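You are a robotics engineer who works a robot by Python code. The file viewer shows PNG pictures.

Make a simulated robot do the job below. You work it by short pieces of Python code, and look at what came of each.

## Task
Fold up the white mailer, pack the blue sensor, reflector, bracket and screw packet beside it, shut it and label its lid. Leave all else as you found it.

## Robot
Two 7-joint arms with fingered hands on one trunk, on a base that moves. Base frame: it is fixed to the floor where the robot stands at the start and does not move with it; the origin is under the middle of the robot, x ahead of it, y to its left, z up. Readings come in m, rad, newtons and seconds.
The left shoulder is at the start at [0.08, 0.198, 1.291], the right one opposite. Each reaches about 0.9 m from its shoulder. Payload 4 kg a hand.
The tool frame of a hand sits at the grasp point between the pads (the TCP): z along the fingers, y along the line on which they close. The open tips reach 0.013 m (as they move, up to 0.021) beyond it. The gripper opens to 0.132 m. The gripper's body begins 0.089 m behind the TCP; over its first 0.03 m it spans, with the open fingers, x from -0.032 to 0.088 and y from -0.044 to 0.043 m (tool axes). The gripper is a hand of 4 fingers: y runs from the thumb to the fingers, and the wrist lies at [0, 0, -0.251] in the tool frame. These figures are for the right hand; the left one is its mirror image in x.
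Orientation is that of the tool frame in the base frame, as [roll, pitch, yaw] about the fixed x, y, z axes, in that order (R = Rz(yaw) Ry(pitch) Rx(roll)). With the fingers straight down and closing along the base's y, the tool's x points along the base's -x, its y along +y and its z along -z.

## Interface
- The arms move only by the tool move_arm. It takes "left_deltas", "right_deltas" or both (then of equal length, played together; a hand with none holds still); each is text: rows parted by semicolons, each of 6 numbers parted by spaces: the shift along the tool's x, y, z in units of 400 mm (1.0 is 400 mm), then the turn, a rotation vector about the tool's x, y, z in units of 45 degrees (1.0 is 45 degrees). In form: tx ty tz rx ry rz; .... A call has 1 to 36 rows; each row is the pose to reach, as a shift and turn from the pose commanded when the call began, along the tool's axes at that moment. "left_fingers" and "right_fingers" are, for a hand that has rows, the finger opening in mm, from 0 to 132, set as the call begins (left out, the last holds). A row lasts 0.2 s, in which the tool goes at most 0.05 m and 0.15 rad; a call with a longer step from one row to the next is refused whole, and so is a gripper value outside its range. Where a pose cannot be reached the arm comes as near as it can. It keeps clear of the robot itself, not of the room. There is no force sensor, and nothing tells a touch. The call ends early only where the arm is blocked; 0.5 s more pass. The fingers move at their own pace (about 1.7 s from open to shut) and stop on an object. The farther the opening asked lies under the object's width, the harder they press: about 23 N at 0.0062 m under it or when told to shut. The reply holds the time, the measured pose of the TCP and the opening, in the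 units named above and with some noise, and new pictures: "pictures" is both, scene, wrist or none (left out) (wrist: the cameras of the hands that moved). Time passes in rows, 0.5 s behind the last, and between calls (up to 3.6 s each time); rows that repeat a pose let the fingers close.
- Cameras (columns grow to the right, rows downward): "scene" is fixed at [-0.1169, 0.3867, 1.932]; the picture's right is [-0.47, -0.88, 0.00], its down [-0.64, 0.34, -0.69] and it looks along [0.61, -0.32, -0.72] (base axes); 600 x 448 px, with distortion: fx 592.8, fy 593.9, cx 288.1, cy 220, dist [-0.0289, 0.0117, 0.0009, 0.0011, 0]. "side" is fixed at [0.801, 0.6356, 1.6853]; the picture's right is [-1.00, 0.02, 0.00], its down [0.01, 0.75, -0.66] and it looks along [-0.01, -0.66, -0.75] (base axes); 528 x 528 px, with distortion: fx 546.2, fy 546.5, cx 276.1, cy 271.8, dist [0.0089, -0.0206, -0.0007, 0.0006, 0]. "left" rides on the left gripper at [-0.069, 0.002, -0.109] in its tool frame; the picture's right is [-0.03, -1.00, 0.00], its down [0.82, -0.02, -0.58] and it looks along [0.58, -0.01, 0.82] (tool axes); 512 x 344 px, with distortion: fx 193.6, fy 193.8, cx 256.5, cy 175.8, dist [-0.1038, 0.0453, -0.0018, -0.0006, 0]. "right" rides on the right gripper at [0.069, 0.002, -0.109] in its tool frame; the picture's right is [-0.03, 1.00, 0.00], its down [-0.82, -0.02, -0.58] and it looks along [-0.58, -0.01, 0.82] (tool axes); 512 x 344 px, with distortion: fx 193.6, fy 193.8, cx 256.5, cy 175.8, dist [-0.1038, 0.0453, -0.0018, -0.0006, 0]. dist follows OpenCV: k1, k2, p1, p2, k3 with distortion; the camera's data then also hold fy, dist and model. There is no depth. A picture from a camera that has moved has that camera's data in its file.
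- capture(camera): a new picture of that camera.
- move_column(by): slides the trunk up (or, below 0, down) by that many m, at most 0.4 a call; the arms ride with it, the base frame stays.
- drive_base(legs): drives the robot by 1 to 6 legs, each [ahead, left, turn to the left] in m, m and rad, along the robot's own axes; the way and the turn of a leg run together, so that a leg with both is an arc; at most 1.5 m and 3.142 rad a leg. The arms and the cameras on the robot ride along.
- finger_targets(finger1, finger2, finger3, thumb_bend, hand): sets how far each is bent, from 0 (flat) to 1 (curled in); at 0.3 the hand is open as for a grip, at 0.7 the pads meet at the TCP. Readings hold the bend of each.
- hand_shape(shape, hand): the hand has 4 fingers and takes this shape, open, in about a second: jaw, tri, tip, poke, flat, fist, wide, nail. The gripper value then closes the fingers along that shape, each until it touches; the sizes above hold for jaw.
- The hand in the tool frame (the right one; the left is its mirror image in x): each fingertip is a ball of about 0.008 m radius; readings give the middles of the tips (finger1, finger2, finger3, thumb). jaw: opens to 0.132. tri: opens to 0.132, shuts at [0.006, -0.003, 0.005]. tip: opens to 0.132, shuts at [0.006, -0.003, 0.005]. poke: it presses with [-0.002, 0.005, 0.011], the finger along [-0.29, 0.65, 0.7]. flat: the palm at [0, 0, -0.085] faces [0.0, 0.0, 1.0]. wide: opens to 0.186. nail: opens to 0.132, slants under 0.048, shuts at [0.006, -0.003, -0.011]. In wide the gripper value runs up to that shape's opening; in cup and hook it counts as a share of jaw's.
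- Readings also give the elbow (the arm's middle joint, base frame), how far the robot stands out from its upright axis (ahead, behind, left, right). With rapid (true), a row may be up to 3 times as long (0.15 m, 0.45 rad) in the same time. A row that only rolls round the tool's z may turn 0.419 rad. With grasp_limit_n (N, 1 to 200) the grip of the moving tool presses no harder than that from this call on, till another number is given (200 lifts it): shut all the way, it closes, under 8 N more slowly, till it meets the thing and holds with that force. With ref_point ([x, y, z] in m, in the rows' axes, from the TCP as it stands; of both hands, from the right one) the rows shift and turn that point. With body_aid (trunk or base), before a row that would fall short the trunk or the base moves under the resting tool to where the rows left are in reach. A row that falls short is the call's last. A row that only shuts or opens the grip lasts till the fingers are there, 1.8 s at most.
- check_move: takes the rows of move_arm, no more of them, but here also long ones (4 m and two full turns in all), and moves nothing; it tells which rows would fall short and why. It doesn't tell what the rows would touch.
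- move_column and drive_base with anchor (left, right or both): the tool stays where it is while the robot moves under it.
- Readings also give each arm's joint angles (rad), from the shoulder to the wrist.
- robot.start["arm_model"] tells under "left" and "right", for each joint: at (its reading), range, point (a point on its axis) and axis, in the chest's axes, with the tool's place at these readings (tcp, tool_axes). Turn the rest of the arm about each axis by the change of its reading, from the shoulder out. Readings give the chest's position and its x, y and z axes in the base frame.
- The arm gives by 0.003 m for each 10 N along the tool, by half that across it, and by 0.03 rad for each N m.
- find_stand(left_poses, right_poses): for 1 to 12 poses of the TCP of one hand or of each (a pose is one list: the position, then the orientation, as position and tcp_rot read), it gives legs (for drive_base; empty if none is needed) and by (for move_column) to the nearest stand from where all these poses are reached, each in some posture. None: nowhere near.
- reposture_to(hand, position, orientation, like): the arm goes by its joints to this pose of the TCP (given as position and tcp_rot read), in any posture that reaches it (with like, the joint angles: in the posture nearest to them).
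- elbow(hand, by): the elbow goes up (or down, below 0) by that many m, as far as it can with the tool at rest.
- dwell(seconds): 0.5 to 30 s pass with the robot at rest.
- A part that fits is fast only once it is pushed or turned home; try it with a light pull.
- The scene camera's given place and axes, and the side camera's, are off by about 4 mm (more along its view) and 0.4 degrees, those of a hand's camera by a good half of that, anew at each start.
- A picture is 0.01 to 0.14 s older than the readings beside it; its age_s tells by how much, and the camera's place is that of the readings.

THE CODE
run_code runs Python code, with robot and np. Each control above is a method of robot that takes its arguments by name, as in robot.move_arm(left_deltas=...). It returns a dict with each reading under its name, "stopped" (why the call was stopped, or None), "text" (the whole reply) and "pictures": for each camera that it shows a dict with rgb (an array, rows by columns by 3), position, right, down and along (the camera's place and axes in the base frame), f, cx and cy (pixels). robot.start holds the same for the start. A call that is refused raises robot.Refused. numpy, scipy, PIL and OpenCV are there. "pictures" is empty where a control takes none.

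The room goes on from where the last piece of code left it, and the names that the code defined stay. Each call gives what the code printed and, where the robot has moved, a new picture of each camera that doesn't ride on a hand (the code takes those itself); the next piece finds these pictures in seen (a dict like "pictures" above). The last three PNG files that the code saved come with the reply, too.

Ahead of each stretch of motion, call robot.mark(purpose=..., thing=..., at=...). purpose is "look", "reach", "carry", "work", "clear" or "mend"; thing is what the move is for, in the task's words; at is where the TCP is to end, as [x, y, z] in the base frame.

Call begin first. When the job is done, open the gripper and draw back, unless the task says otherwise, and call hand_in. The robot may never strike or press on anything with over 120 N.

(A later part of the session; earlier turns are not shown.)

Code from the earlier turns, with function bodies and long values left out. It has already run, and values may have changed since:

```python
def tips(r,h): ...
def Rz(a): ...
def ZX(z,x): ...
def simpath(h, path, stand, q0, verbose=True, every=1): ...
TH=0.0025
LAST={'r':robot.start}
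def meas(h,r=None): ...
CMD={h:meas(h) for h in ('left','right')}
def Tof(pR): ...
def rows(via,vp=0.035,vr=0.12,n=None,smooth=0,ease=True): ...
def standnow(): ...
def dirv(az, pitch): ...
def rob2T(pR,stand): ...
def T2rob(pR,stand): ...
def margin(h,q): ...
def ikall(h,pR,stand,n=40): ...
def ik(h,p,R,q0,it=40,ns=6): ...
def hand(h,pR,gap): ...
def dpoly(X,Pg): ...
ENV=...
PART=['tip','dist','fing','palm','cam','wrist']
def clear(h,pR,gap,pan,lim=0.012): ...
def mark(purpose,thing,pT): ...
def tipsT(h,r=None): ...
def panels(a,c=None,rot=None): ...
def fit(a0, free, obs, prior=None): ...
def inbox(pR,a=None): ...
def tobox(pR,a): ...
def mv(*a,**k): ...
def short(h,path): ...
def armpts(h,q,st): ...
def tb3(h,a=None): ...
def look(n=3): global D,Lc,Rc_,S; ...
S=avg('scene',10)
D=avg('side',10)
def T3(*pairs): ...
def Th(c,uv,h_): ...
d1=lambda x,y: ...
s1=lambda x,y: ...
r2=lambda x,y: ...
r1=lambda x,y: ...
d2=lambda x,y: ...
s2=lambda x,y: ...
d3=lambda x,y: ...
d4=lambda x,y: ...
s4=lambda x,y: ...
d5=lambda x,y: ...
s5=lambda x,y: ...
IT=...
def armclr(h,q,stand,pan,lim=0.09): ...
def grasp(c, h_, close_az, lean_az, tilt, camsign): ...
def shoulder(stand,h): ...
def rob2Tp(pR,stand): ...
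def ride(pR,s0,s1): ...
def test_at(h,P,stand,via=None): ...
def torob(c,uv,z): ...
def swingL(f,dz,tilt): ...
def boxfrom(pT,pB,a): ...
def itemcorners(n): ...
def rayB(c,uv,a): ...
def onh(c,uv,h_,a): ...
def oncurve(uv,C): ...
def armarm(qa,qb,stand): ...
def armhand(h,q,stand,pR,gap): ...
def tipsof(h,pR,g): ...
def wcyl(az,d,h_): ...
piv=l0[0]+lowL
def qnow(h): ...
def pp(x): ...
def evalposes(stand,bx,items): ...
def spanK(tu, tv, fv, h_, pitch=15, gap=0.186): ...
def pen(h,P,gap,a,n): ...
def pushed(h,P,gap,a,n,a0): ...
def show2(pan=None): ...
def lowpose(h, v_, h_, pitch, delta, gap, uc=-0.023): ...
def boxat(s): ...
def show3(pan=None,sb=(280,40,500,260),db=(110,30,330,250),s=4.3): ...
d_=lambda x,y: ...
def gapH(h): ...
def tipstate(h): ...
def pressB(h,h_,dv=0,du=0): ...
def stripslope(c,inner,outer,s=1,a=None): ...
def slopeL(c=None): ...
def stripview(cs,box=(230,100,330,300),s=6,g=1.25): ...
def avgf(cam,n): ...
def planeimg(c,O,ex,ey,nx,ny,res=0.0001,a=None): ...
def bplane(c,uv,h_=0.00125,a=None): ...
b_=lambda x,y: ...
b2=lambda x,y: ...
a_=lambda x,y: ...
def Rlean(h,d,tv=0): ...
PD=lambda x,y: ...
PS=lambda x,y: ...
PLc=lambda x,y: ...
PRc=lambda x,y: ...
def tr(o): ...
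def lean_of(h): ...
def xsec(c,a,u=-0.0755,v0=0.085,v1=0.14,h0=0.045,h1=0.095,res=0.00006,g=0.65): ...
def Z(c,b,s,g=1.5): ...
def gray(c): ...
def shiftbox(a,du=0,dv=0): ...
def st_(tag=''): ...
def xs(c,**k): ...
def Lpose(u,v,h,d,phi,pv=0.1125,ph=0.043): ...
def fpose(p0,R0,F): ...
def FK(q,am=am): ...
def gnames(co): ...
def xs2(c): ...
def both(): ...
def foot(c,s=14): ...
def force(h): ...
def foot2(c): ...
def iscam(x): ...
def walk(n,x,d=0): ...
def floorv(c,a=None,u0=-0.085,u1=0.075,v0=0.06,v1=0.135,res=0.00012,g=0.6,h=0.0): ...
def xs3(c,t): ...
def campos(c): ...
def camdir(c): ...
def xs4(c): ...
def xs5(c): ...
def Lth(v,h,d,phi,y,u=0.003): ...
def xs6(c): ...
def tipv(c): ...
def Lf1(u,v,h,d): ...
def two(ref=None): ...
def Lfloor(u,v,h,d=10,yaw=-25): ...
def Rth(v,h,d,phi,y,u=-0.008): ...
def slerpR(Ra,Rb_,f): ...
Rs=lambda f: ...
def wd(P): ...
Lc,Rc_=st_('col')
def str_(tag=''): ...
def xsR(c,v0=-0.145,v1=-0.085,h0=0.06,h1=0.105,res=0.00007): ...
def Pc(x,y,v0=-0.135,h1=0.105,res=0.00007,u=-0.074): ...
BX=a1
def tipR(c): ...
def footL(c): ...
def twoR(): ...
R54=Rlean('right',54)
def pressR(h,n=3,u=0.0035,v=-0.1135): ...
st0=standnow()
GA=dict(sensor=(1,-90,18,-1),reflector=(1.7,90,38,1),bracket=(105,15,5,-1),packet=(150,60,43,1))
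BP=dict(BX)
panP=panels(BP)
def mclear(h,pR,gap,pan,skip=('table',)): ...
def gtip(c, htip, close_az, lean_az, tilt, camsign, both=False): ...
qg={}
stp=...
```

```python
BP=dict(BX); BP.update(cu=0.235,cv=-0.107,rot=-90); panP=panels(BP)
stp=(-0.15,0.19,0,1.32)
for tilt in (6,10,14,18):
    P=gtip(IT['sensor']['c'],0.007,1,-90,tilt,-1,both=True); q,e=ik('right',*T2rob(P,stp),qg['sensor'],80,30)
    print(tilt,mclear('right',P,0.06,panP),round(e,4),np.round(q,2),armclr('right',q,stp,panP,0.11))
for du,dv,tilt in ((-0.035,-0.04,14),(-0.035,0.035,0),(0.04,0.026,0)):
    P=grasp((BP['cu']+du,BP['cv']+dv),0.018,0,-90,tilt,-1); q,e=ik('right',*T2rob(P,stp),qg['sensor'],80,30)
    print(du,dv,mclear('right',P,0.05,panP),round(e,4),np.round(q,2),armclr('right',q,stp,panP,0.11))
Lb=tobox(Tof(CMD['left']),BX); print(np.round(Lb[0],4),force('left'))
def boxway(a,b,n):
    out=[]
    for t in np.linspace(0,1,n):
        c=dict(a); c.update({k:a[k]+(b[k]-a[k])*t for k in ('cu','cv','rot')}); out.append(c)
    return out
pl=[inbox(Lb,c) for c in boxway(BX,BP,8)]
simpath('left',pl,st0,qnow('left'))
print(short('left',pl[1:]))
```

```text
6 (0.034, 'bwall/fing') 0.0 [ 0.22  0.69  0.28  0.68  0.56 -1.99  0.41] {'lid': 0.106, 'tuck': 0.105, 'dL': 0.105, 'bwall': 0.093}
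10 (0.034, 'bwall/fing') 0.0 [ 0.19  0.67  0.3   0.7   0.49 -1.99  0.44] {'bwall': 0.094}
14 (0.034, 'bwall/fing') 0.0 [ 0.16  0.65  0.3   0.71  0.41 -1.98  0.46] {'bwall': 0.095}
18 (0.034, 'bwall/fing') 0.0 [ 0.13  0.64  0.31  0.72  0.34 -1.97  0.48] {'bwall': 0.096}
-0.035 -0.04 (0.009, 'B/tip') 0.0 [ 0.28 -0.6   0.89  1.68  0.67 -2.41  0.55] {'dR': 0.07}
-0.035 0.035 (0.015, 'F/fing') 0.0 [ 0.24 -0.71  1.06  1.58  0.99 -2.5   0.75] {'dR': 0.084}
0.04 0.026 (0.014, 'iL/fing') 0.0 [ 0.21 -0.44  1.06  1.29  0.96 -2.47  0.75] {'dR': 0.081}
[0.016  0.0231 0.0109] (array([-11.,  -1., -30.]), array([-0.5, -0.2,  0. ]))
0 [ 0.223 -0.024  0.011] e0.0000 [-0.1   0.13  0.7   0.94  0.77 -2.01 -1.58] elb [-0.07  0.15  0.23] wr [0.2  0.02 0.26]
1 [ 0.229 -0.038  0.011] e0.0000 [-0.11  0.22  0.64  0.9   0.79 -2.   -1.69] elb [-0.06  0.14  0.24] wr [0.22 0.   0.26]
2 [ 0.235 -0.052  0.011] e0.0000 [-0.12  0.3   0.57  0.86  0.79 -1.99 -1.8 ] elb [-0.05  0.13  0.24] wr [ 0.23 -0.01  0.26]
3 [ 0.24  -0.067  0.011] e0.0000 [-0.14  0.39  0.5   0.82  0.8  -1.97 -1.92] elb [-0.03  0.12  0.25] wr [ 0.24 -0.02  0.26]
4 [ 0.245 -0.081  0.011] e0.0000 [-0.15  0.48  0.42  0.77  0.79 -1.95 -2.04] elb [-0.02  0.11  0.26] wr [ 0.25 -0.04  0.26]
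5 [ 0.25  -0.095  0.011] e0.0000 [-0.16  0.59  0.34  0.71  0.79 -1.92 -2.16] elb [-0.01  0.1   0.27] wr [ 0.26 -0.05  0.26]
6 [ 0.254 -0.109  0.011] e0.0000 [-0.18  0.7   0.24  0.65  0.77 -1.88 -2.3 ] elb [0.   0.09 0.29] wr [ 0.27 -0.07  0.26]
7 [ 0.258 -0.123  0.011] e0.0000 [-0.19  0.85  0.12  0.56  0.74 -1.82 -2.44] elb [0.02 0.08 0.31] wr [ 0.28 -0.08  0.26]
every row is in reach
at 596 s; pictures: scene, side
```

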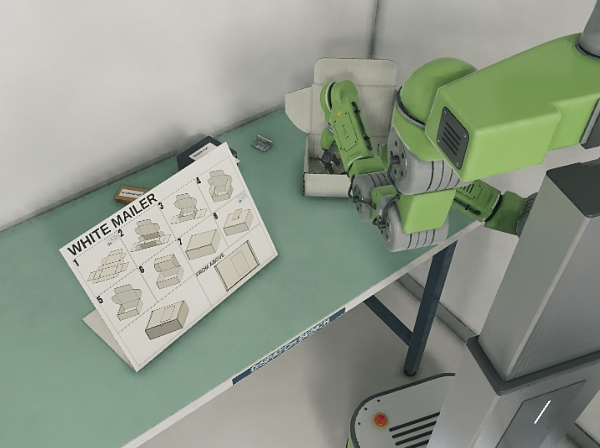

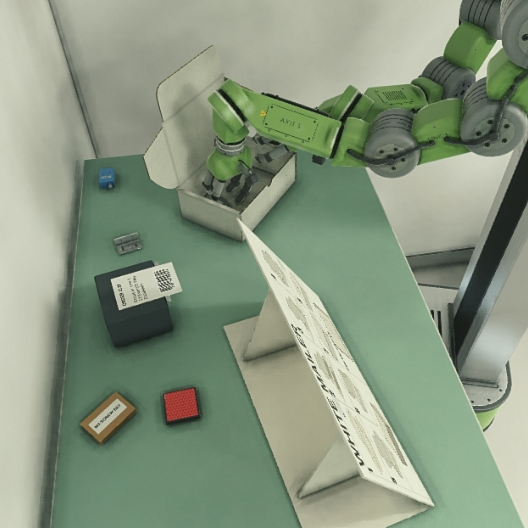

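```python
def standway(sts,n=8):
    out=[]
    for a,b in zip(sts[:-1],sts[1:]): out+=[tuple(np.array(a)+(np.array(b)-np.array(a))*t) for t in np.linspace(0,1,n)]
    return out
stA=(-0.36,0.19,0,st0[3]); stP=(-0.15,0.19,0,st0[3])
qLs=[];q=qnow('left')
for P in pl: q,_=ik('left',*T2rob(P,st0),q); qLs.append(q)
sweep=[panels(c) for c in boxway(BX,BP,6)]
def handhand(PL,PR,gl=0.014,gr=0.13):
    A,ra,_=hand('left',PL,gl); B,rb,_=hand('right',PR,gr); return round(float((np.linalg.norm(A[:,None]-B[None],axis=2)-ra[:,None]-rb[None]).min()),3)
def handarm(h,P,gap,q2,stand):
    o='left' if h=='right' else 'right'; A=armpts(o,q2,stand); Pp=np.vstack([A[i]+(A[i+1]-A[i])*t for i in range(1,6) for t in np.linspace(0,1,7)])
    X,r,_=hand(h,P,gap); return round(float((np.linalg.norm(X[:,None]-Pp[None],axis=2)-r[:,None]).min()),3)
for (u,v,hh,az,pit) in [(0.0,-0.10,0.13,0,65),(0.02,-0.10,0.14,5,60),(0.0,-0.13,0.13,0,65),(-0.02,-0.12,0.12,0,70),(0.02,-0.08,0.14,5,60)]:
    z=dirv(az,pit); P=(np.array([u,v,hh]),ZX(z,dirv(az+90,0)))
    q,e=ik('right',*T2rob(P,st0),qnow('right'),120,30); A=armpts('right',q,st0)
    c1=min(mclear('right',P,0.13,pn) for pn in sweep); aa=min(armarm(ql,q,st0) for ql in qLs); ha=min(handarm('right',P,0.13,ql,st0) for ql in qLs)
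    Pr=T2rob(P,st0); c2=min(mclear('right',rob2T(Pr,s),0.13,panP) for s in standway([st0,stA,stP]))
    print((u,v,hh,az,pit),'e%.4f'%e,np.round(q,2),'d%.2f'%np.linalg.norm(A[5]-A[1]),c1,'armarm',aa,ha,'drive',c2,np.round(rob2T(Pr,stP)[0],3),armclr('right',q,stP,panP,0.1))
```

```text
(0.0, -0.1, 0.13, 0, 65) e0.0000 [-0.53 -0.58  0.91  1.9   0.75 -2.27  0.96] d0.29 (0.045, 'dR/tip') armarm 0.199 0.115 drive (0.048, 'dR/tip') [0.252 0.163 0.13 ] {}
(0.02, -0.1, 0.14, 5, 60) e0.0000 [-0.49 -0.55  0.87  1.93  0.72 -2.15  0.78] d0.29 (0.029, 'dR/tip') armarm 0.202 0.115 drive (0.032, 'dR/tip') [0.271 0.17  0.14 ] {}
(0.0, -0.13, 0.13, 0, 65) e0.0000 [-0.42 -0.59  0.91  1.91  0.79 -2.26  0.87] d0.29 (0.046, 'dR/tip') armarm 0.224 0.138 drive (0.039, 'dR/tip') [0.263 0.135 0.13 ] {}
(-0.02, -0.12, 0.12, 0, 70) e0.0000 [-0.46 -0.63  0.97  1.86  0.85 -2.37  0.97] d0.29 (0.059, 'oR/tip') armarm 0.219 0.138 drive (0.06, 'dR/tip') [0.241 0.137 0.12 ] {}
(0.02, -0.08, 0.14, 5, 60) e0.0000 [-0.57 -0.53  0.87  1.92  0.69 -2.15  0.84] d0.29 (0.041, 'dR/tip') armarm 0.185 0.098 drive (0.042, 'dR/tip') [0.264 0.189 0.14 ] {}
at 596 s; pictures: none, as the robot has not moved
```

```python
def chk(h,path,stand,pan,gap,qo=None,q0=None,every=2,skip=('table',)):
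    q=qnow(h) if q0 is None else q0
    for i,P in enumerate(path):
        q,e=ik(h,*T2rob(P,stand),q); A=armpts(h,q,stand)
        if i%every==0 or i==len(path)-1:
            g=gap[i] if hasattr(gap,'__len__') else gap; pn=pan[i] if isinstance(pan,list) else pan
            ex=''
            if qo is not None:
                qq=qo[min(i,len(qo)-1)] if isinstance(qo,list) else qo
                ex=' aa %.3f ha %.3f'%(armarm(*((q,qq) if h=='left' else (qq,q)),stand),handarm(h,P,g,qq,stand))
            print(i,np.round(P[0],3),'e%.3f'%e,np.round(q,1).tolist(),'d%.2f'%np.linalg.norm(A[5]-A[1]),mclear(h,P,g,pn,skip),armclr(h,q,stand,pn,0.085),ex)
    return q
a=Tof(CMD['right'])
S1=(np.array([0.03,-0.10,0.12]),ZX(dirv(0,72),dirv(90,0)))
b=inbox(((-0.012,-0.1122,0.112),Rz(8)@R54))
c=(np.array([0.075,-0.105,0.135]),slerpR(b[1],S1[1],0.4))
pR1=rows([a,b,c,S1],0.035,0.13,smooth=6)
q1=chk('right',pR1,st0,panels(BX),0.05,qnow('left'),every=1); print(len(pR1),short('right',pR1))
print(min(mclear('right',S1,0.13,pn) for pn in sweep),min(mclear('right',S1,0.055,pn) for pn in sweep))
Pr=T2rob(S1,st0); print(min(mclear('right',rob2T(Pr,s),0.055,panP) for s in standway([st0,stA,stP])),rob2T(Pr,stP)[0])
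```

```text
0 [ 0.119 -0.113  0.094] e0.000 [-0.8, -0.2, 0.6, 1.5, -0.3, -1.7, -0.0] d0.43 (0.019, 'oR/tip') {}  aa 0.110 ha 0.062
1 [ 0.106 -0.106  0.116] e0.000 [-0.8, -0.3, 0.6, 1.6, -0.2, -1.8, -0.0] d0.40 (0.025, 'iR/tip') {}  aa 0.130 ha 0.082
2 [ 0.097 -0.106  0.121] e0.000 [-0.8, -0.3, 0.7, 1.6, -0.1, -1.9, 0.1] d0.39 (0.025, 'dR/tip') {}  aa 0.134 ha 0.087
3 [ 0.089 -0.106  0.127] e0.000 [-0.8, -0.3, 0.7, 1.6, 0.0, -2.0, 0.2] d0.38 (0.022, 'dR/tip') {}  aa 0.140 ha 0.094
4 [ 0.08  -0.105  0.132] e0.000 [-0.8, -0.3, 0.8, 1.7, 0.1, -2.1, 0.3] d0.37 (0.022, 'dR/tip') {}  aa 0.148 ha 0.100
5 [ 0.072 -0.105  0.134] e0.000 [-0.7, -0.3, 0.8, 1.6, 0.3, -2.2, 0.4] d0.37 (0.025, 'dR/tip') {}  aa 0.157 ha 0.104
6 [ 0.065 -0.104  0.132] e0.000 [-0.7, -0.3, 0.9, 1.6, 0.4, -2.3, 0.5] d0.36 (0.03, 'dR/tip') {}  aa 0.165 ha 0.101
7 [ 0.058 -0.103  0.129] e0.000 [-0.7, -0.3, 0.9, 1.6, 0.5, -2.3, 0.7] d0.36 (0.035, 'dR/tip') {}  aa 0.173 ha 0.100
8 [ 0.051 -0.102  0.127] e0.000 [-0.6, -0.4, 0.9, 1.6, 0.6, -2.3, 0.8] d0.36 (0.039, 'iR/tip') {}  aa 0.182 ha 0.100
9 [ 0.043 -0.101  0.124] e0.000 [-0.6, -0.4, 1.0, 1.6, 0.7, -2.4, 0.9] d0.35 (0.039, 'oR/tip') {}  aa 0.192 ha 0.101
10 [ 0.036 -0.101  0.122] e0.000 [-0.5, -0.4, 1.0, 1.6, 0.8, -2.4, 0.9] d0.35 (0.038, 'oR/tip') {}  aa 0.202 ha 0.105
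11 [ 0.032 -0.1    0.121] e0.000 [-0.5, -0.5, 1.0, 1.6, 0.8, -2.4, 1.0] d0.34 (0.038, 'oR/tip') {}  aa 0.208 ha 0.107
12 [ 0.03 -0.1   0.12] e0.000 [-0.5, -0.5, 1.1, 1.6, 0.8, -2.4, 1.0] d0.34 (0.038, 'oR/tip') {}  aa 0.211 ha 0.109
13 every row is in reach
(0.015, 'dR/tip') (0.038, 'oR/tip')
(0.048, 'oR/tip') [0.2806 0.1735 0.12  ]
at 596 s; pictures: scene, side
```

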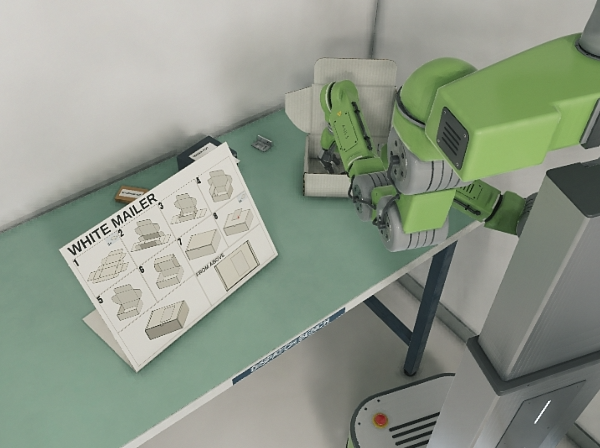

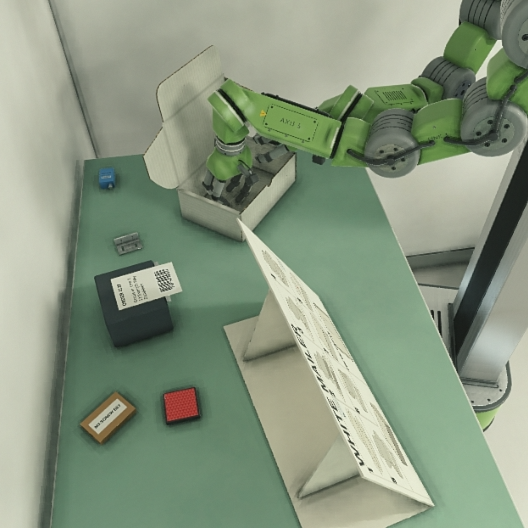

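```python
mark('clear','white mailer',S1[0])
r=mv(R=pR1)
r=robot.hand_shape(shape='jaw',hand='right'); LAST['r']=r; print(r['stopped'],r['right_opening'],r['clock'])
look(3); show3(panels(BX))
```

```text
TEXT ["right joints allow a turn about the tool's z of: [2.094, -4.363]"]
rows 13 clock 598.5
right T [ 0.0309 -0.1014  0.1197] err mm [ 0.9 -1.4 -0.3] deg [-0.1 -0.3 -0.1] open 0.0369 q [-0.499, -0.496, 1.098, 1.573, 0.833, -2.358, 1.004]
None 0.1252 599.4
at 599 s; pictures: scene, side, a.png, b.png
```

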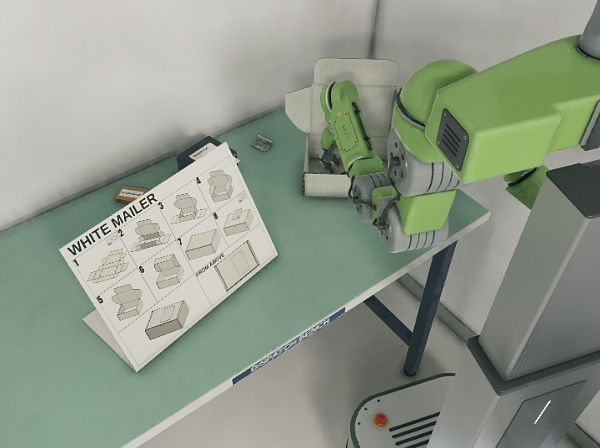

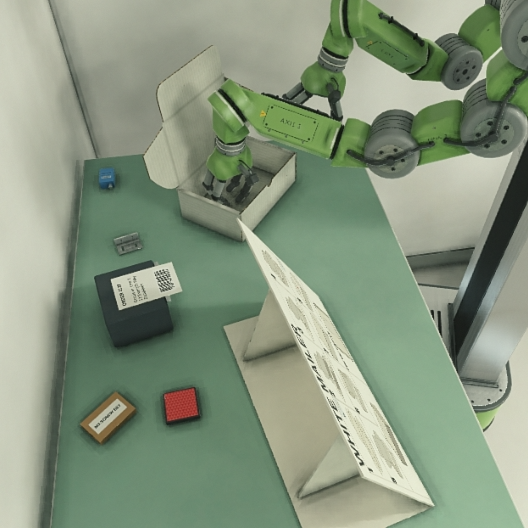

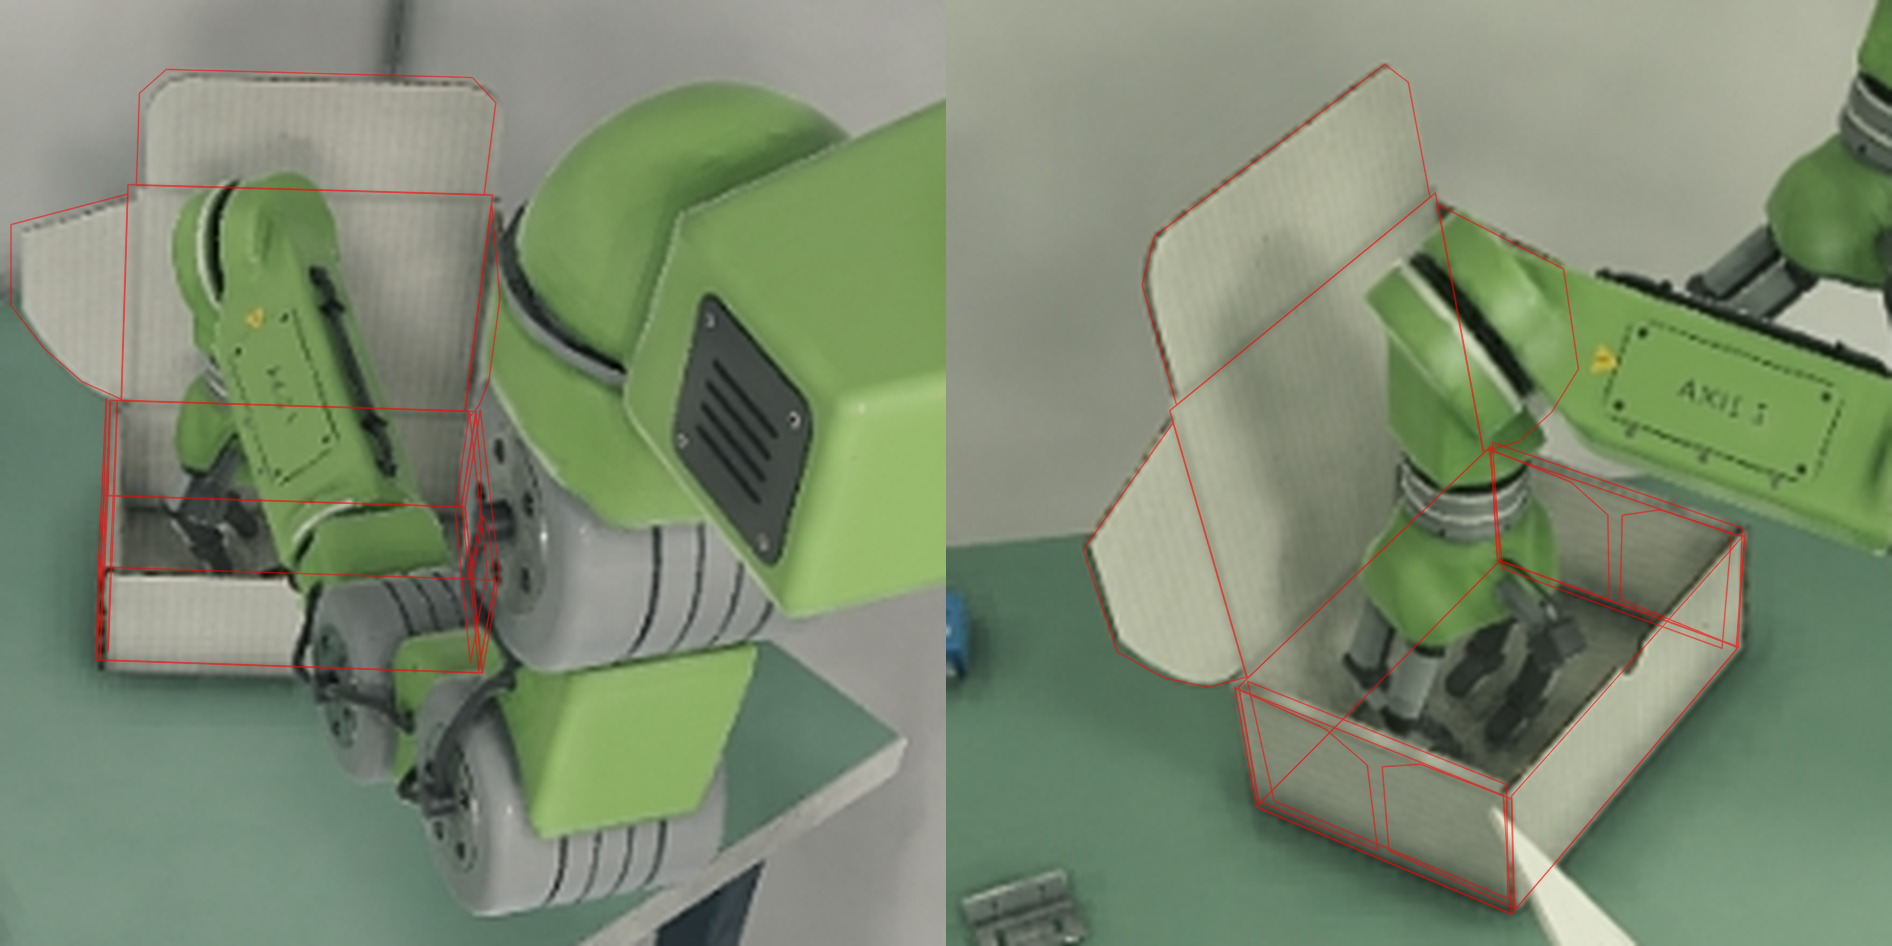

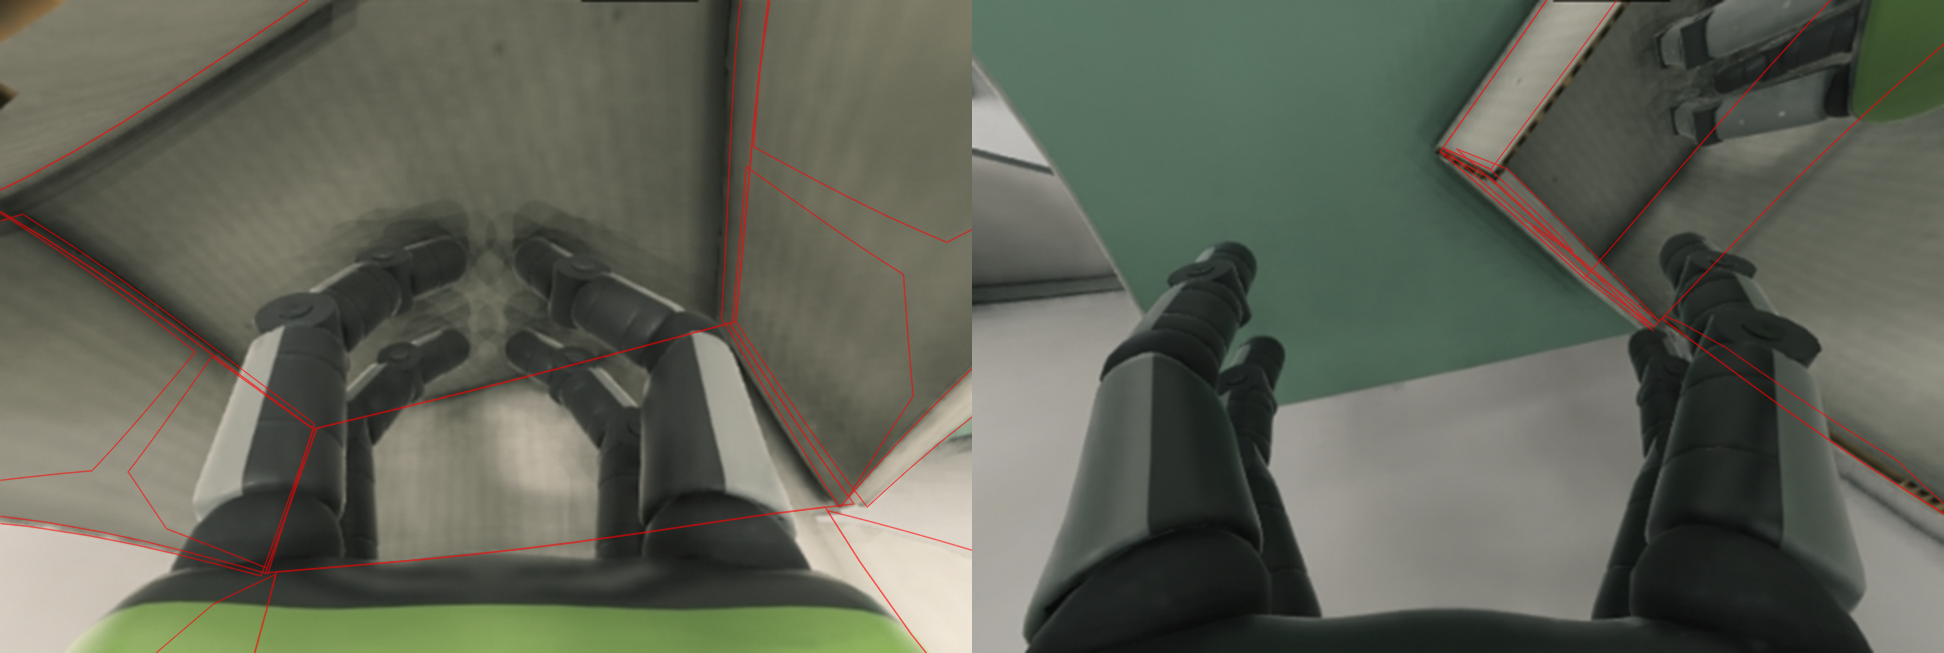

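```python
Lb2=(Lb[0]+[0,0,0.0028],Lb[1])
via=[Tof(CMD['left'])]+[inbox(Lb2,c) for c in boxway(BX,BP,12)[1:]]
pL=rows(via,0.02,0.075)
print(len(pL),short('left',pL))
mark('work','white mailer',pL[-1][0])
r=mv(L=pL,R=[Tof(CMD['right'])],rf=55)
look(3); show3(panP)
```

```text
13 every row is in reach
TEXT ["left joints allow a turn about the tool's z of: [0.524, -5.585]", "right joints allow a turn about the tool's z of: [2.094, -4.363]"]
rows 13 clock 602.6
left T [ 0.2589 -0.1222  0.017 ] err mm [0.7 0.9 3.3] deg [ 0.8 -0.1  0.1] open 0.0143 q [-0.197, 0.796, 0.246, 0.501, 0.745, -1.845, -2.421]
right T [ 0.0309 -0.1012  0.1197] err mm [ 0.9 -1.2 -0.3] deg [-0.2 -0.3  0. ] open 0.055 q [-0.499, -0.497, 1.098, 1.574, 0.833, -2.358, 1.002]
at 603 s; pictures: scene, side, a.png, b.png
```

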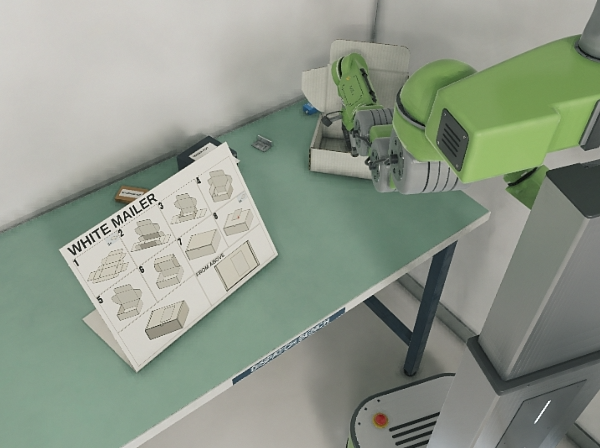

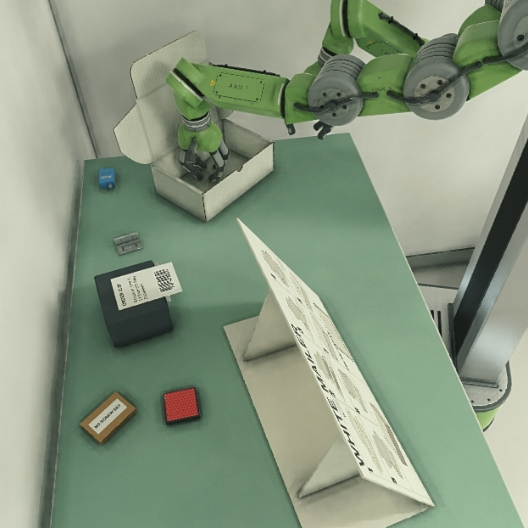

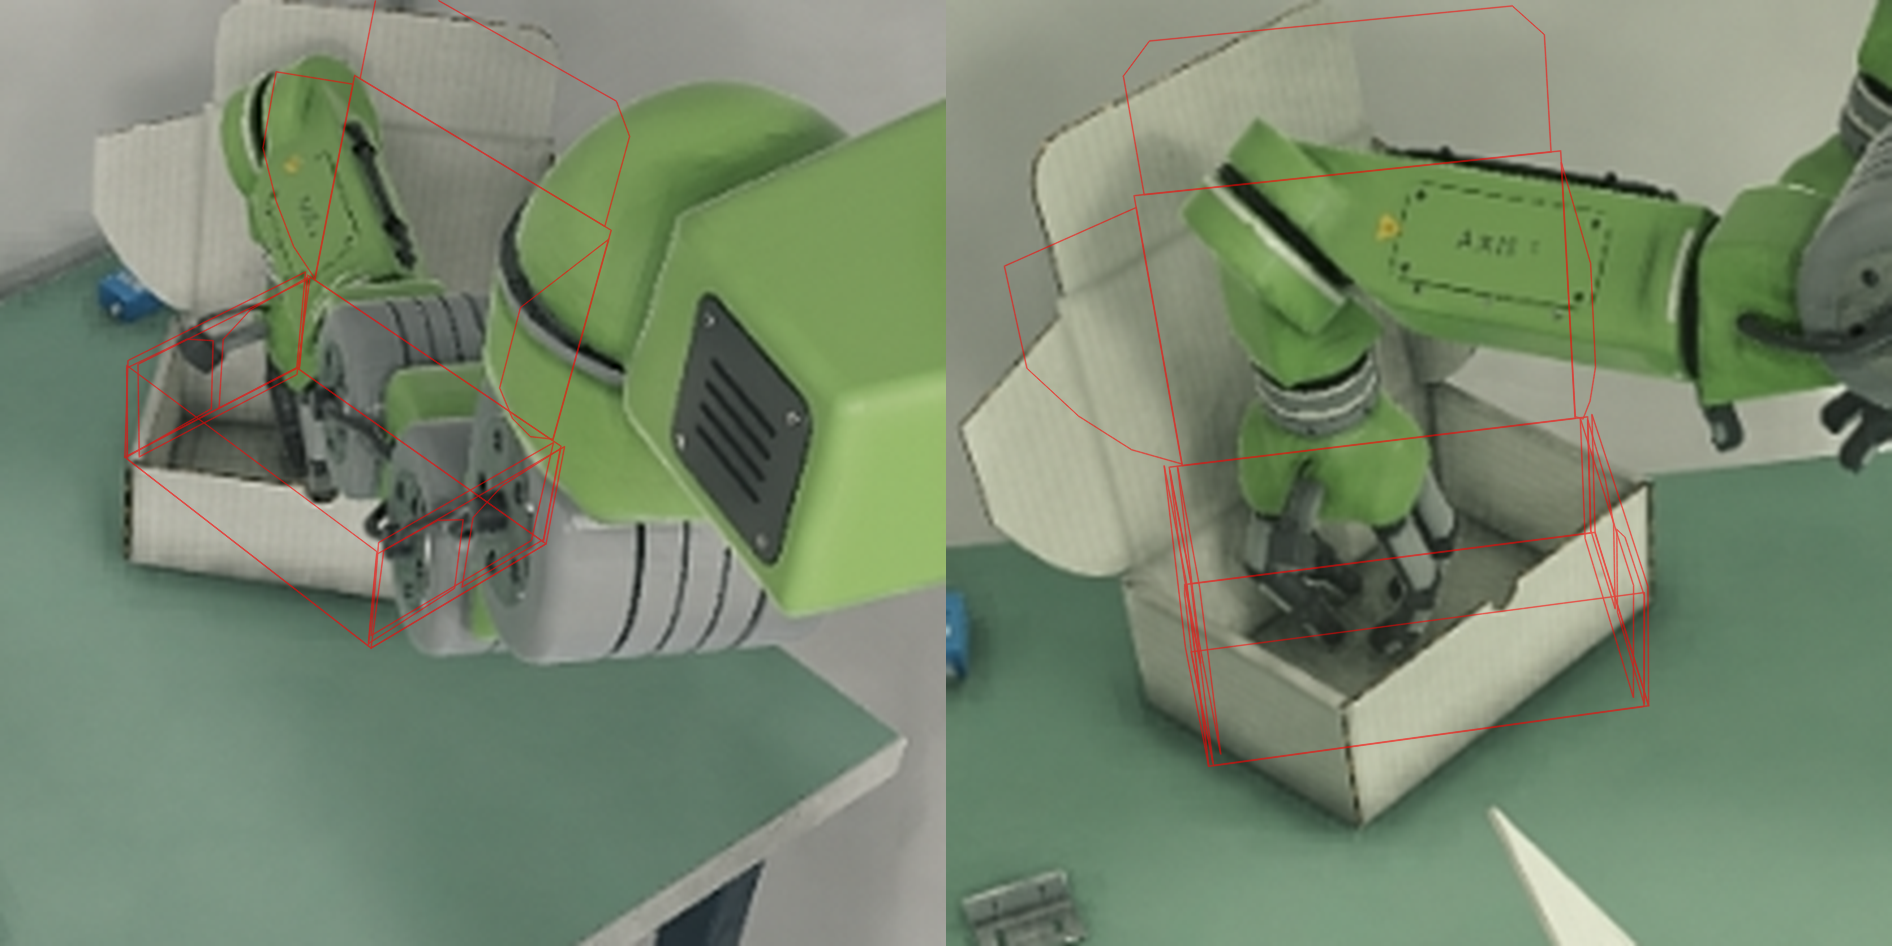

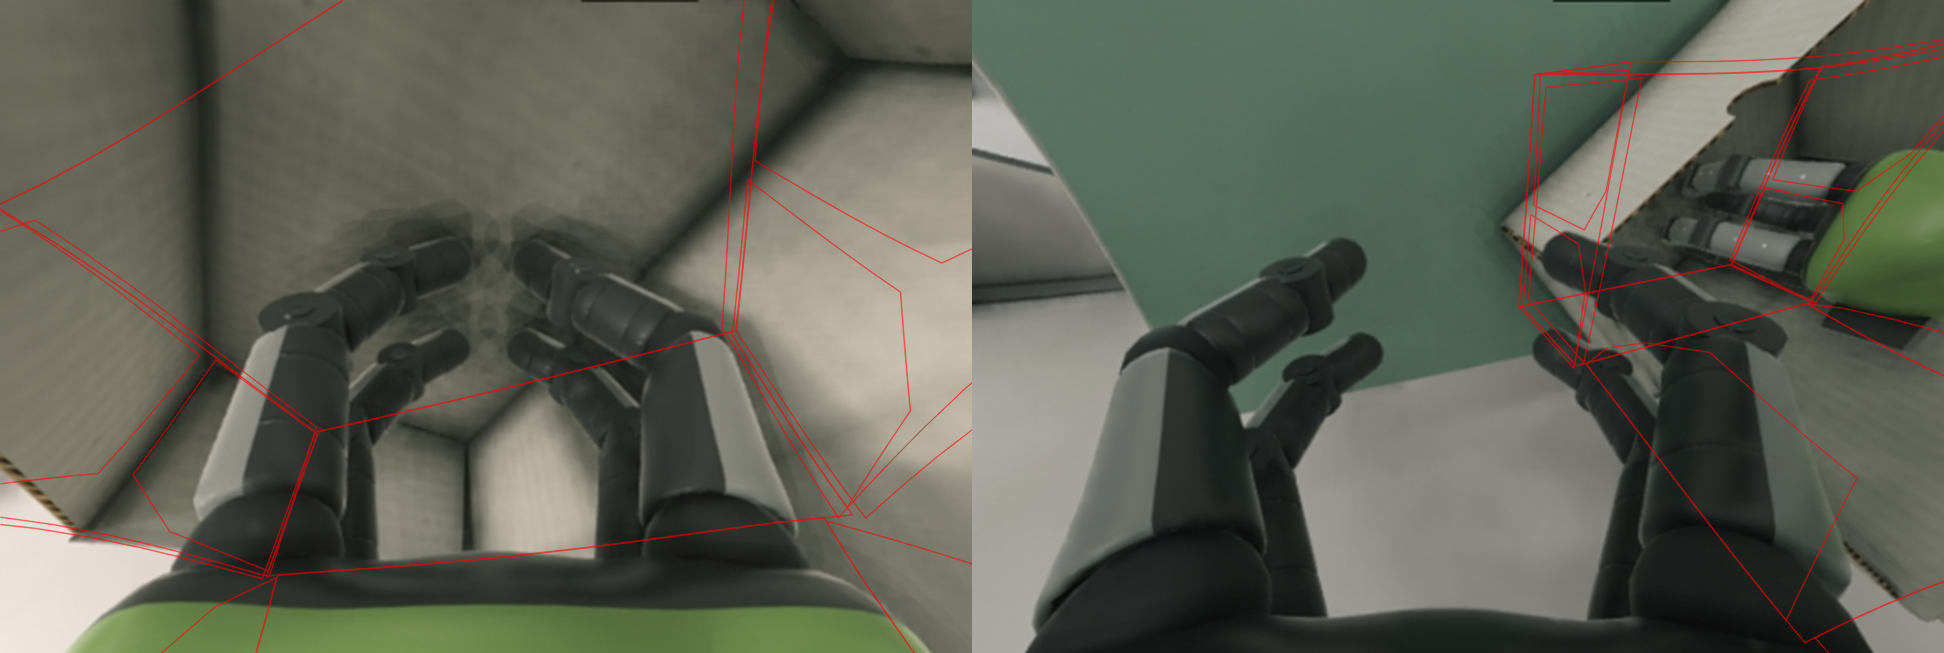

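```python
obs=[(D,PD(1362,824),'base',(-0.0775,0.1175)),(D,PD(1345,706),'F',(-0.156,0.115)),(D,PD(1652,483),'F',(-0.156,-0.115)),(D,PD(1650,600),'base',(-0.0775,-0.1175)),
(D,PD(1146,703),'base',(0.0775,0.1175)),(S,PS(128,560),'base',(-0.0775,0.1175)),(S,PS(128,459),'F',(-0.156,0.115)),(Rc_,PRc(1502,229),'base',(-0.0775,-0.1175)),
(D,PD(962,428),'dL',(0.274,0.178)),(S,PS(96,136),'dL',(0.274,0.178)),(D,PD(1058,303),'lid',(0.304,0.108))]
a0=dict(BP); a0['rot']=-50
BX=fit(a0,['cu','cv','rot','lid','dL'],obs); show3(panels(BX))
print(tb3('left'),force('left'),mclear('left',Tof(meas('left')),0.014,panels(BX)))
```

```text
{'cu': (0.2388, 0.0008), 'cv': (-0.1041, 0.0009), 'rot': (-50.5832, 0.346), 'lid': (-8.0301, 1.3677), 'dL': (0.8815, 3.3151)} rms 0.74 max 2.15
[[ 0.0068  0.0137  0.0097]
 [ 0.0231 -0.0189  0.0148]
 [ 0.0483 -0.006   0.0153]
 [ 0.0322  0.0262  0.0091]] (array([  1.,  -6., -11.]), array([-0.5, -0.6, -0.1])) (-0.001, 'B/fing')
at 603 s; pictures: a.png, b.png
```

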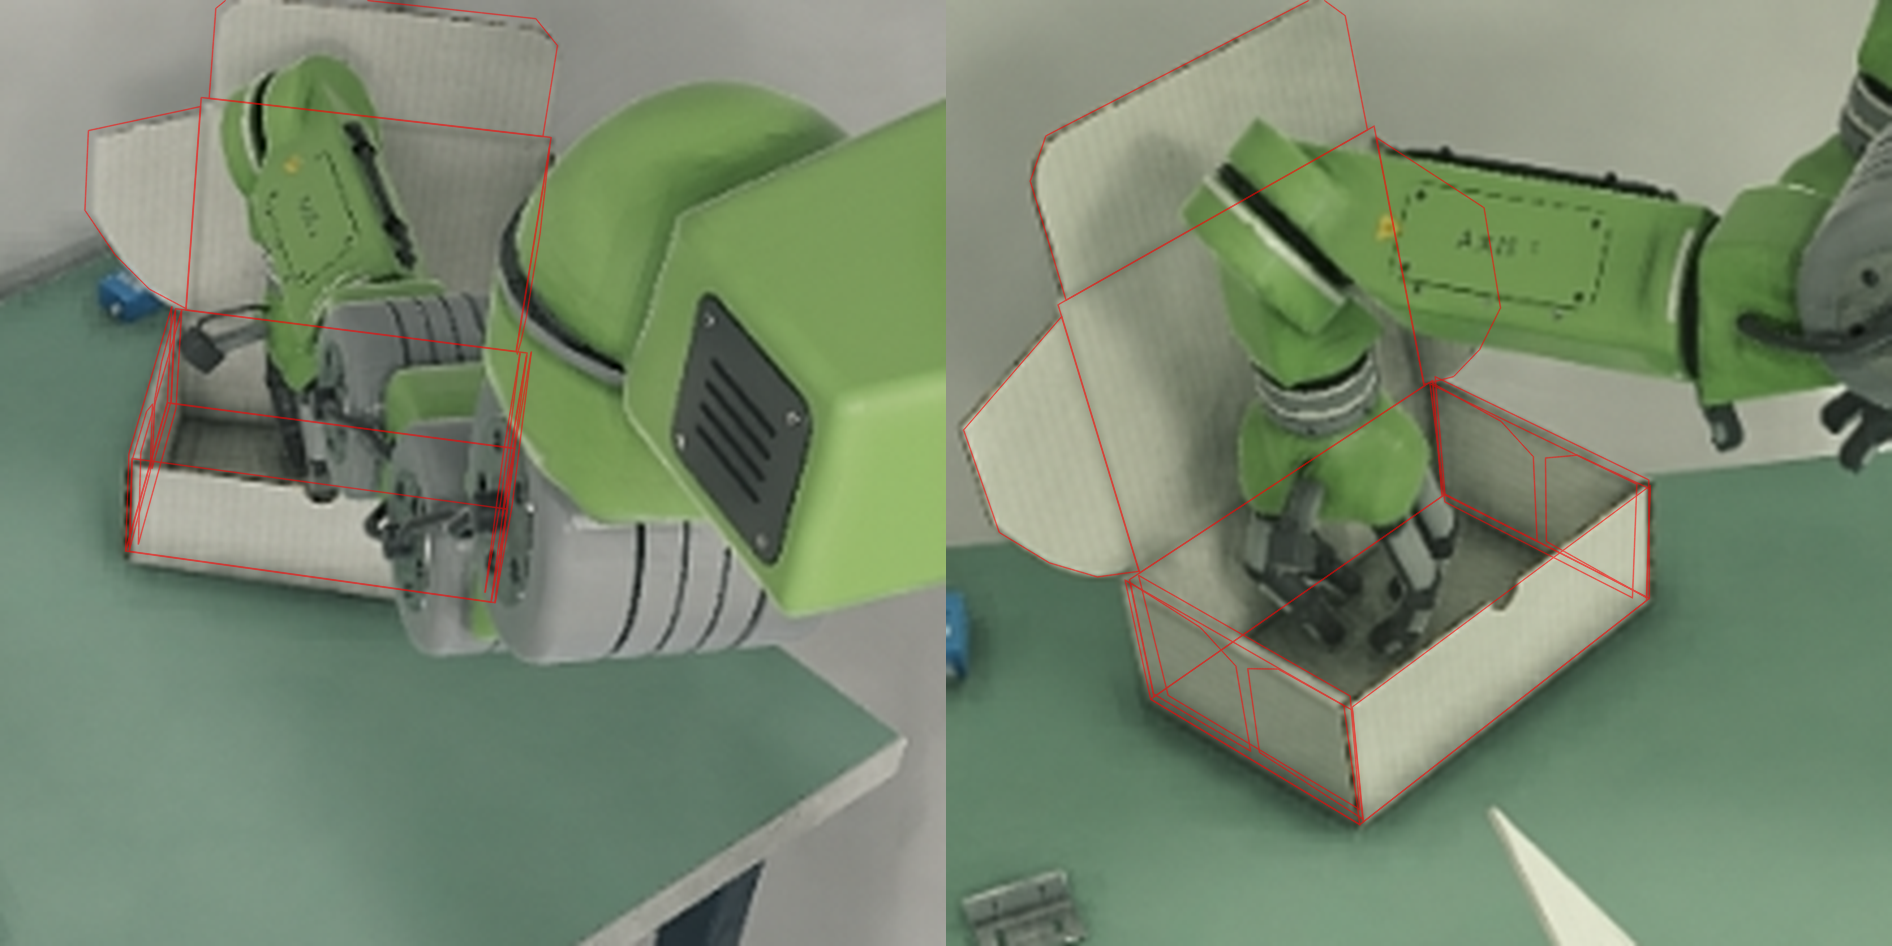

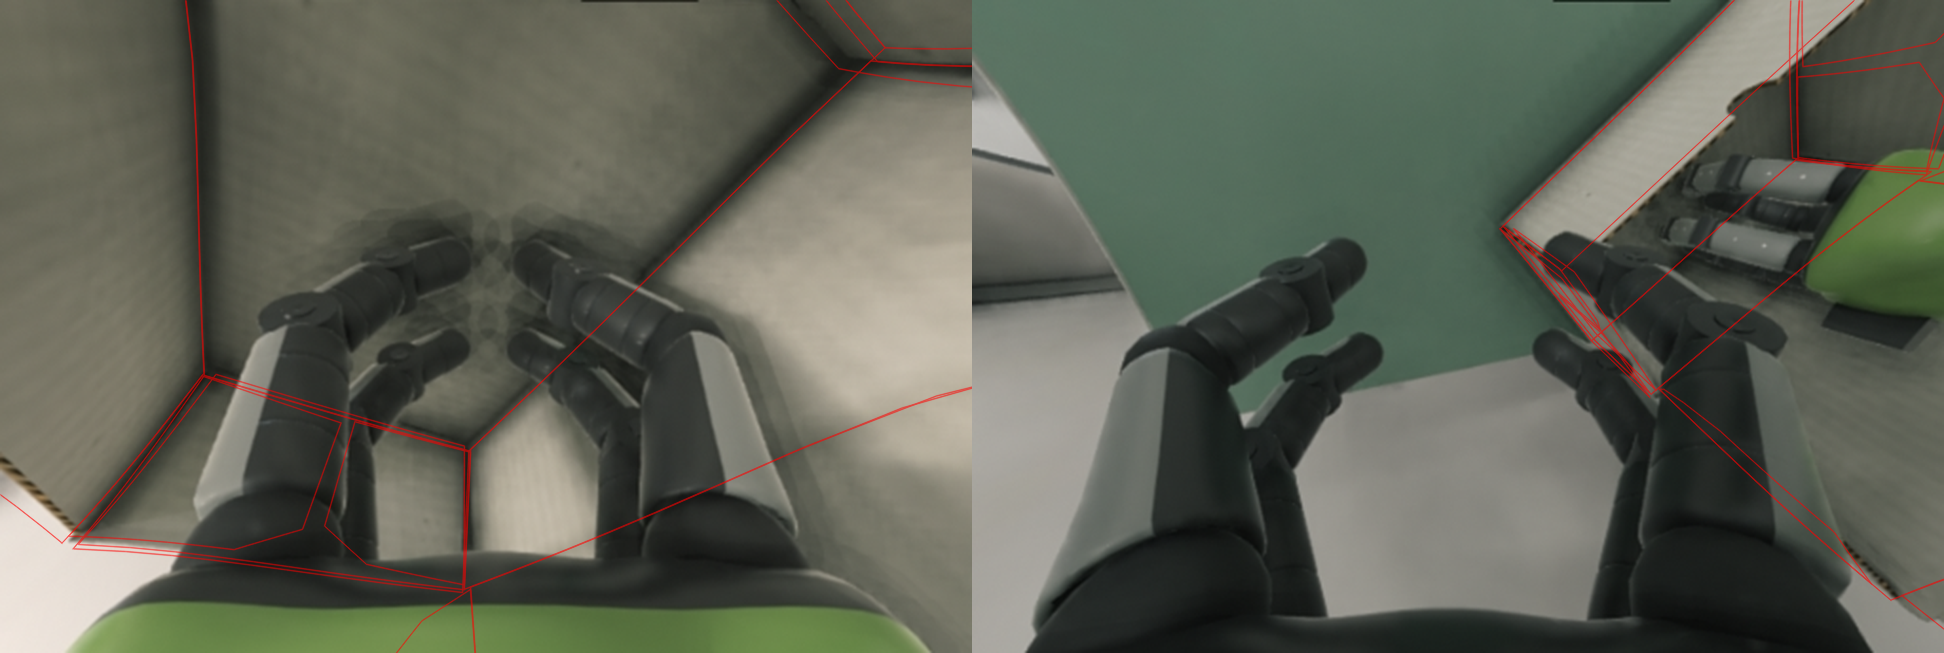

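```python
stp=(-0.15,0.19,0,1.337)
for cu,cv in ((0.2388,-0.1041),(0.215,-0.11),(0.20,-0.115)):
    B_=dict(BX); B_.update(cu=cu,cv=cv); pn=panels(B_); print('box',cu,cv)
    for tilt in (20,26,32):
        P=gtip(IT['sensor']['c'],0.008,1,-90,tilt,-1); q,e=ik('right',*T2rob(P,stp),qg['sensor'],80,30)
        print('  ',tilt,mclear('right',P,0.055,pn),round(e,4),np.round(q,1),armclr('right',q,stp,pn,0.1))
    for nm,(bu,bv),baz,tilt,cs,g in (('sens',(0.03,0.04),0,10,-1,0.04),('refl',(0.025,0.035),20,38,1,0.062),('refl',(0.025,-0.035),20,38,1,0.062),('refl',(0.035,0.035),10,38,1,0.062),('refl',(0.0,0.045),60,38,1,0.062),('refl',(0.0,0.06),90,38,1,0.062),('refl',(-0.02,0.0),0,0,-1,0.062)):
        c_=inbox((np.array([bu,bv,0]),np.eye(3)),B_)[0]; az=baz+B_['rot']
        P=gtip(c_[:2],0.012,az+90,az,tilt,cs); sols=[q for q in ikall('right',P,stp,10) if q[5]<0]
        print('  ',nm,bu,bv,baz,mclear('right',P,g,pn),[(np.round(q,1).tolist(),round(float(np.linalg.norm(armpts('right',q,stp)[5]-armpts('right',q,stp)[1])),2),armclr('right',q,stp,pn,0.09)) for q in sols[:1]])
```

```text
box 0.2388 -0.1041
   20 (0.02, 'dL/wrist') 0.0 [ 0.1  0.7  0.3  0.7  0.3 -1.9  0.4] {'lid': 0.046, 'tuck': 0.044, 'dL': 0.047, 'bwall': 0.095}
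   26 (0.008, 'dL/wrist') 0.0 [ 0.1  0.7  0.2  0.7  0.1 -1.9  0.5] {'lid': 0.062, 'tuck': 0.064, 'dL': 0.047, 'bwall': 0.097}
   32 (0.004, 'dL/wrist') 0.0 [ 0.1  0.7  0.2  0.7  0.  -1.8  0.5] {'lid': 0.08, 'tuck': 0.083, 'dL': 0.051, 'bwall': 0.098}
   sens 0.03 0.04 0 (0.003, 'B/tip') [([0.2, -0.5, 1.1, 1.3, 0.6, -2.1, -0.2], 0.41, {})]
   refl 0.025 0.035 20 (0.003, 'B/tip') [([0.1, -0.8, 0.8, 1.7, 0.1, -1.4, 2.4], 0.35, {})]
   refl 0.025 -0.035 20 (0.003, 'B/tip') [([0.4, -0.6, 0.2, 2.2, 0.3, -1.4, 2.2], 0.32, {})]
   refl 0.035 0.035 10 (-0.002, 'B/tip') [([0.0, -0.8, 1.0, 1.6, -0.0, -1.4, 2.7], 0.36, {})]
   refl 0.0 0.045 60 (0.01, 'F/fing') [([0.4, -0.6, 0.6, 1.9, 0.8, -1.5, 1.4], 0.34, {})]
   refl 0.0 0.06 90 (-0.009, 'dR/wrist') [([0.5, -0.4, 0.5, 1.8, 1.3, -2.0, 1.1], 0.39, {'dR': 0.04})]
   refl -0.02 0.0 0 (0.031, 'F/cam') [([0.3, -0.4, 0.7, 1.7, 1.1, -2.6, 0.1], 0.39, {})]
box 0.215 -0.11
   20 (0.034, 'bwall/fing') 0.0 [ 0.1  0.7  0.3  0.7  0.3 -1.9  0.4] {'lid': 0.056, 'tuck': 0.055, 'dL': 0.048, 'bwall': 0.095}
   26 (0.029, 'dL/wrist') 0.0 [ 0.1  0.7  0.2  0.7  0.1 -1.9  0.5] {'lid': 0.071, 'tuck': 0.073, 'dL': 0.051, 'bwall': 0.097}
   32 (0.027, 'dL/wrist') 0.0 [ 0.1  0.7  0.2  0.7  0.  -1.8  0.5] {'lid': 0.088, 'tuck': 0.091, 'dL': 0.053, 'bwall': 0.098}
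   sens 0.03 0.04 0 (0.003, 'B/tip') [([0.2, -0.3, 0.5, 1.7, 0.8, -2.4, -0.1], 0.39, {})]
   refl 0.025 0.035 20 (0.003, 'B/tip') [([0.1, -0.6, 0.3, 2.1, 0.2, -1.5, 2.4], 0.33, {})]
   refl 0.025 -0.035 20 (0.003, 'B/tip') [([0.4, -1.1, 1.0, 1.8, 0.2, -1.1, 2.0], 0.31, {})]
   refl 0.035 0.035 10 (-0.002, 'B/tip') []
   refl 0.0 0.045 60 (0.01, 'F/fing') [([0.5, -0.7, 0.5, 2.0, 0.9, -1.5, 1.4], 0.33, {})]
   refl 0.0 0.06 90 (-0.009, 'dR/wrist') [([0.6, -0.7, 0.9, 1.5, 1.2, -1.9, 0.9], 0.38, {'dR': 0.04})]
   refl -0.02 0.0 0 (0.031, 'F/cam') [([0.3, -0.6, 0.9, 1.5, 1.0, -2.5, -0.1], 0.37, {})]
box 0.2 -0.115
   20 (0.034, 'bwall/fing') 0.0 [ 0.1  0.7  0.3  0.7  0.3 -1.9  0.4] {'lid': 0.06, 'tuck': 0.06, 'dL': 0.051, 'bwall': 0.095}
   26 (0.035, 'bwall/fing') 0.0 [ 0.1  0.7  0.2  0.7  0.1 -1.9  0.5] {'lid': 0.076, 'tuck': 0.078, 'dL': 0.053, 'bwall': 0.097}
   32 (0.035, 'bwall/fing') 0.0 [ 0.1  0.7  0.2  0.7  0.  -1.8  0.5] {'lid': 0.092, 'tuck': 0.096, 'dL': 0.059, 'bwall': 0.098}
   sens 0.03 0.04 0 (0.003, 'B/tip') [([0.3, -0.6, 1.0, 1.4, 0.7, -2.2, -0.2], 0.38, {})]
   refl 0.025 0.035 20 (0.003, 'B/tip') [([0.2, -0.5, 0.1, 2.3, 0.2, -1.5, 2.4], 0.32, {})]
   refl 0.025 -0.035 20 (0.003, 'B/tip') [([0.5, -0.7, 0.3, 2.2, 0.4, -1.3, 2.0], 0.3, {})]
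   refl 0.035 0.035 10 (-0.002, 'B/tip') [([0.1, -0.7, 0.6, 1.9, 0.1, -1.5, 2.6], 0.34, {})]
   refl 0.0 0.045 60 (0.01, 'F/fing') [([0.6, -0.6, 0.3, 2.1, 0.9, -1.6, 1.3], 0.32, {})]
   refl 0.0 0.06 90 (-0.009, 'dR/wrist') [([0.7, -0.7, 0.9, 1.6, 1.3, -1.9, 0.9], 0.37, {'dR': 0.04})]
   refl -0.02 0.0 0 (0.031, 'F/cam') [([0.4, -0.5, 0.8, 1.7, 1.0, -2.6, -0.0], 0.36, {})]
at 603 s; pictures: none, as the robot has not moved
```

```python
PLm=Tof(meas('left')); tips=np.array(tipsT('left')); piv=(tips[0]+tips[3])/2; print(piv)
def boxrot(a,piv,d):
    b=dict(a); c=Rz(d)@(np.array([a['cu'],a['cv'],0])-[piv[0],piv[1],0]); b.update(cu=piv[0]+c[0],cv=piv[1]+c[1],rot=a['rot']+d); return b
for d in (0,-10,-20,-25,-30,-35,-40):
    B_=boxrot(BX,piv,d); pn=panels(B_)
    out=[]
    for tilt in (8,16):
        P=gtip(IT['sensor']['c'],0.008,1,-90,tilt,-1,True); q,e=ik('right',*T2rob(P,stp),qg['sensor'],80,30); out.append((mclear('right',P,0.055,pn),armclr('right',q,stp,pn,0.1)))
    print(d,round(B_['cu'],3),round(B_['cv'],3),round(B_['rot'],1),clear('left',PLm,0.014,pn,0.012),armclr('left',qnow('left'),st0,pn,0.1),out)
```

```text
Traceback (most recent call last):
  File "code488", line 1, in <module>
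    PLm=Tof(meas('left')); tips=np.array(tipsT('left')); piv=(tips[0]+tips[3])/2; print(piv)
                                         ~~~~~^^^^^^^^
  File "code27", line 6, in tipsT
    def tipsT(h,r=None): return tob(tips(r or LAST['r'],h))
                                ~~~^^^^^^^^^^^^^^^^^^^^^^^^
  File "code7", line 6, in tob
    def tob(X): X=np.array(X)-C0; return np.array([X@bu,X@bv,X[...,2]]).T
                                                   ~^~~
ValueError: matmul: Input operand 1 does not have enough dimensions (has 0, gufunc core with signature (n?,k),(k,m?)->(n?,m?) requires 1)
at 603 s; pictures: none, as the robot has not moved
```

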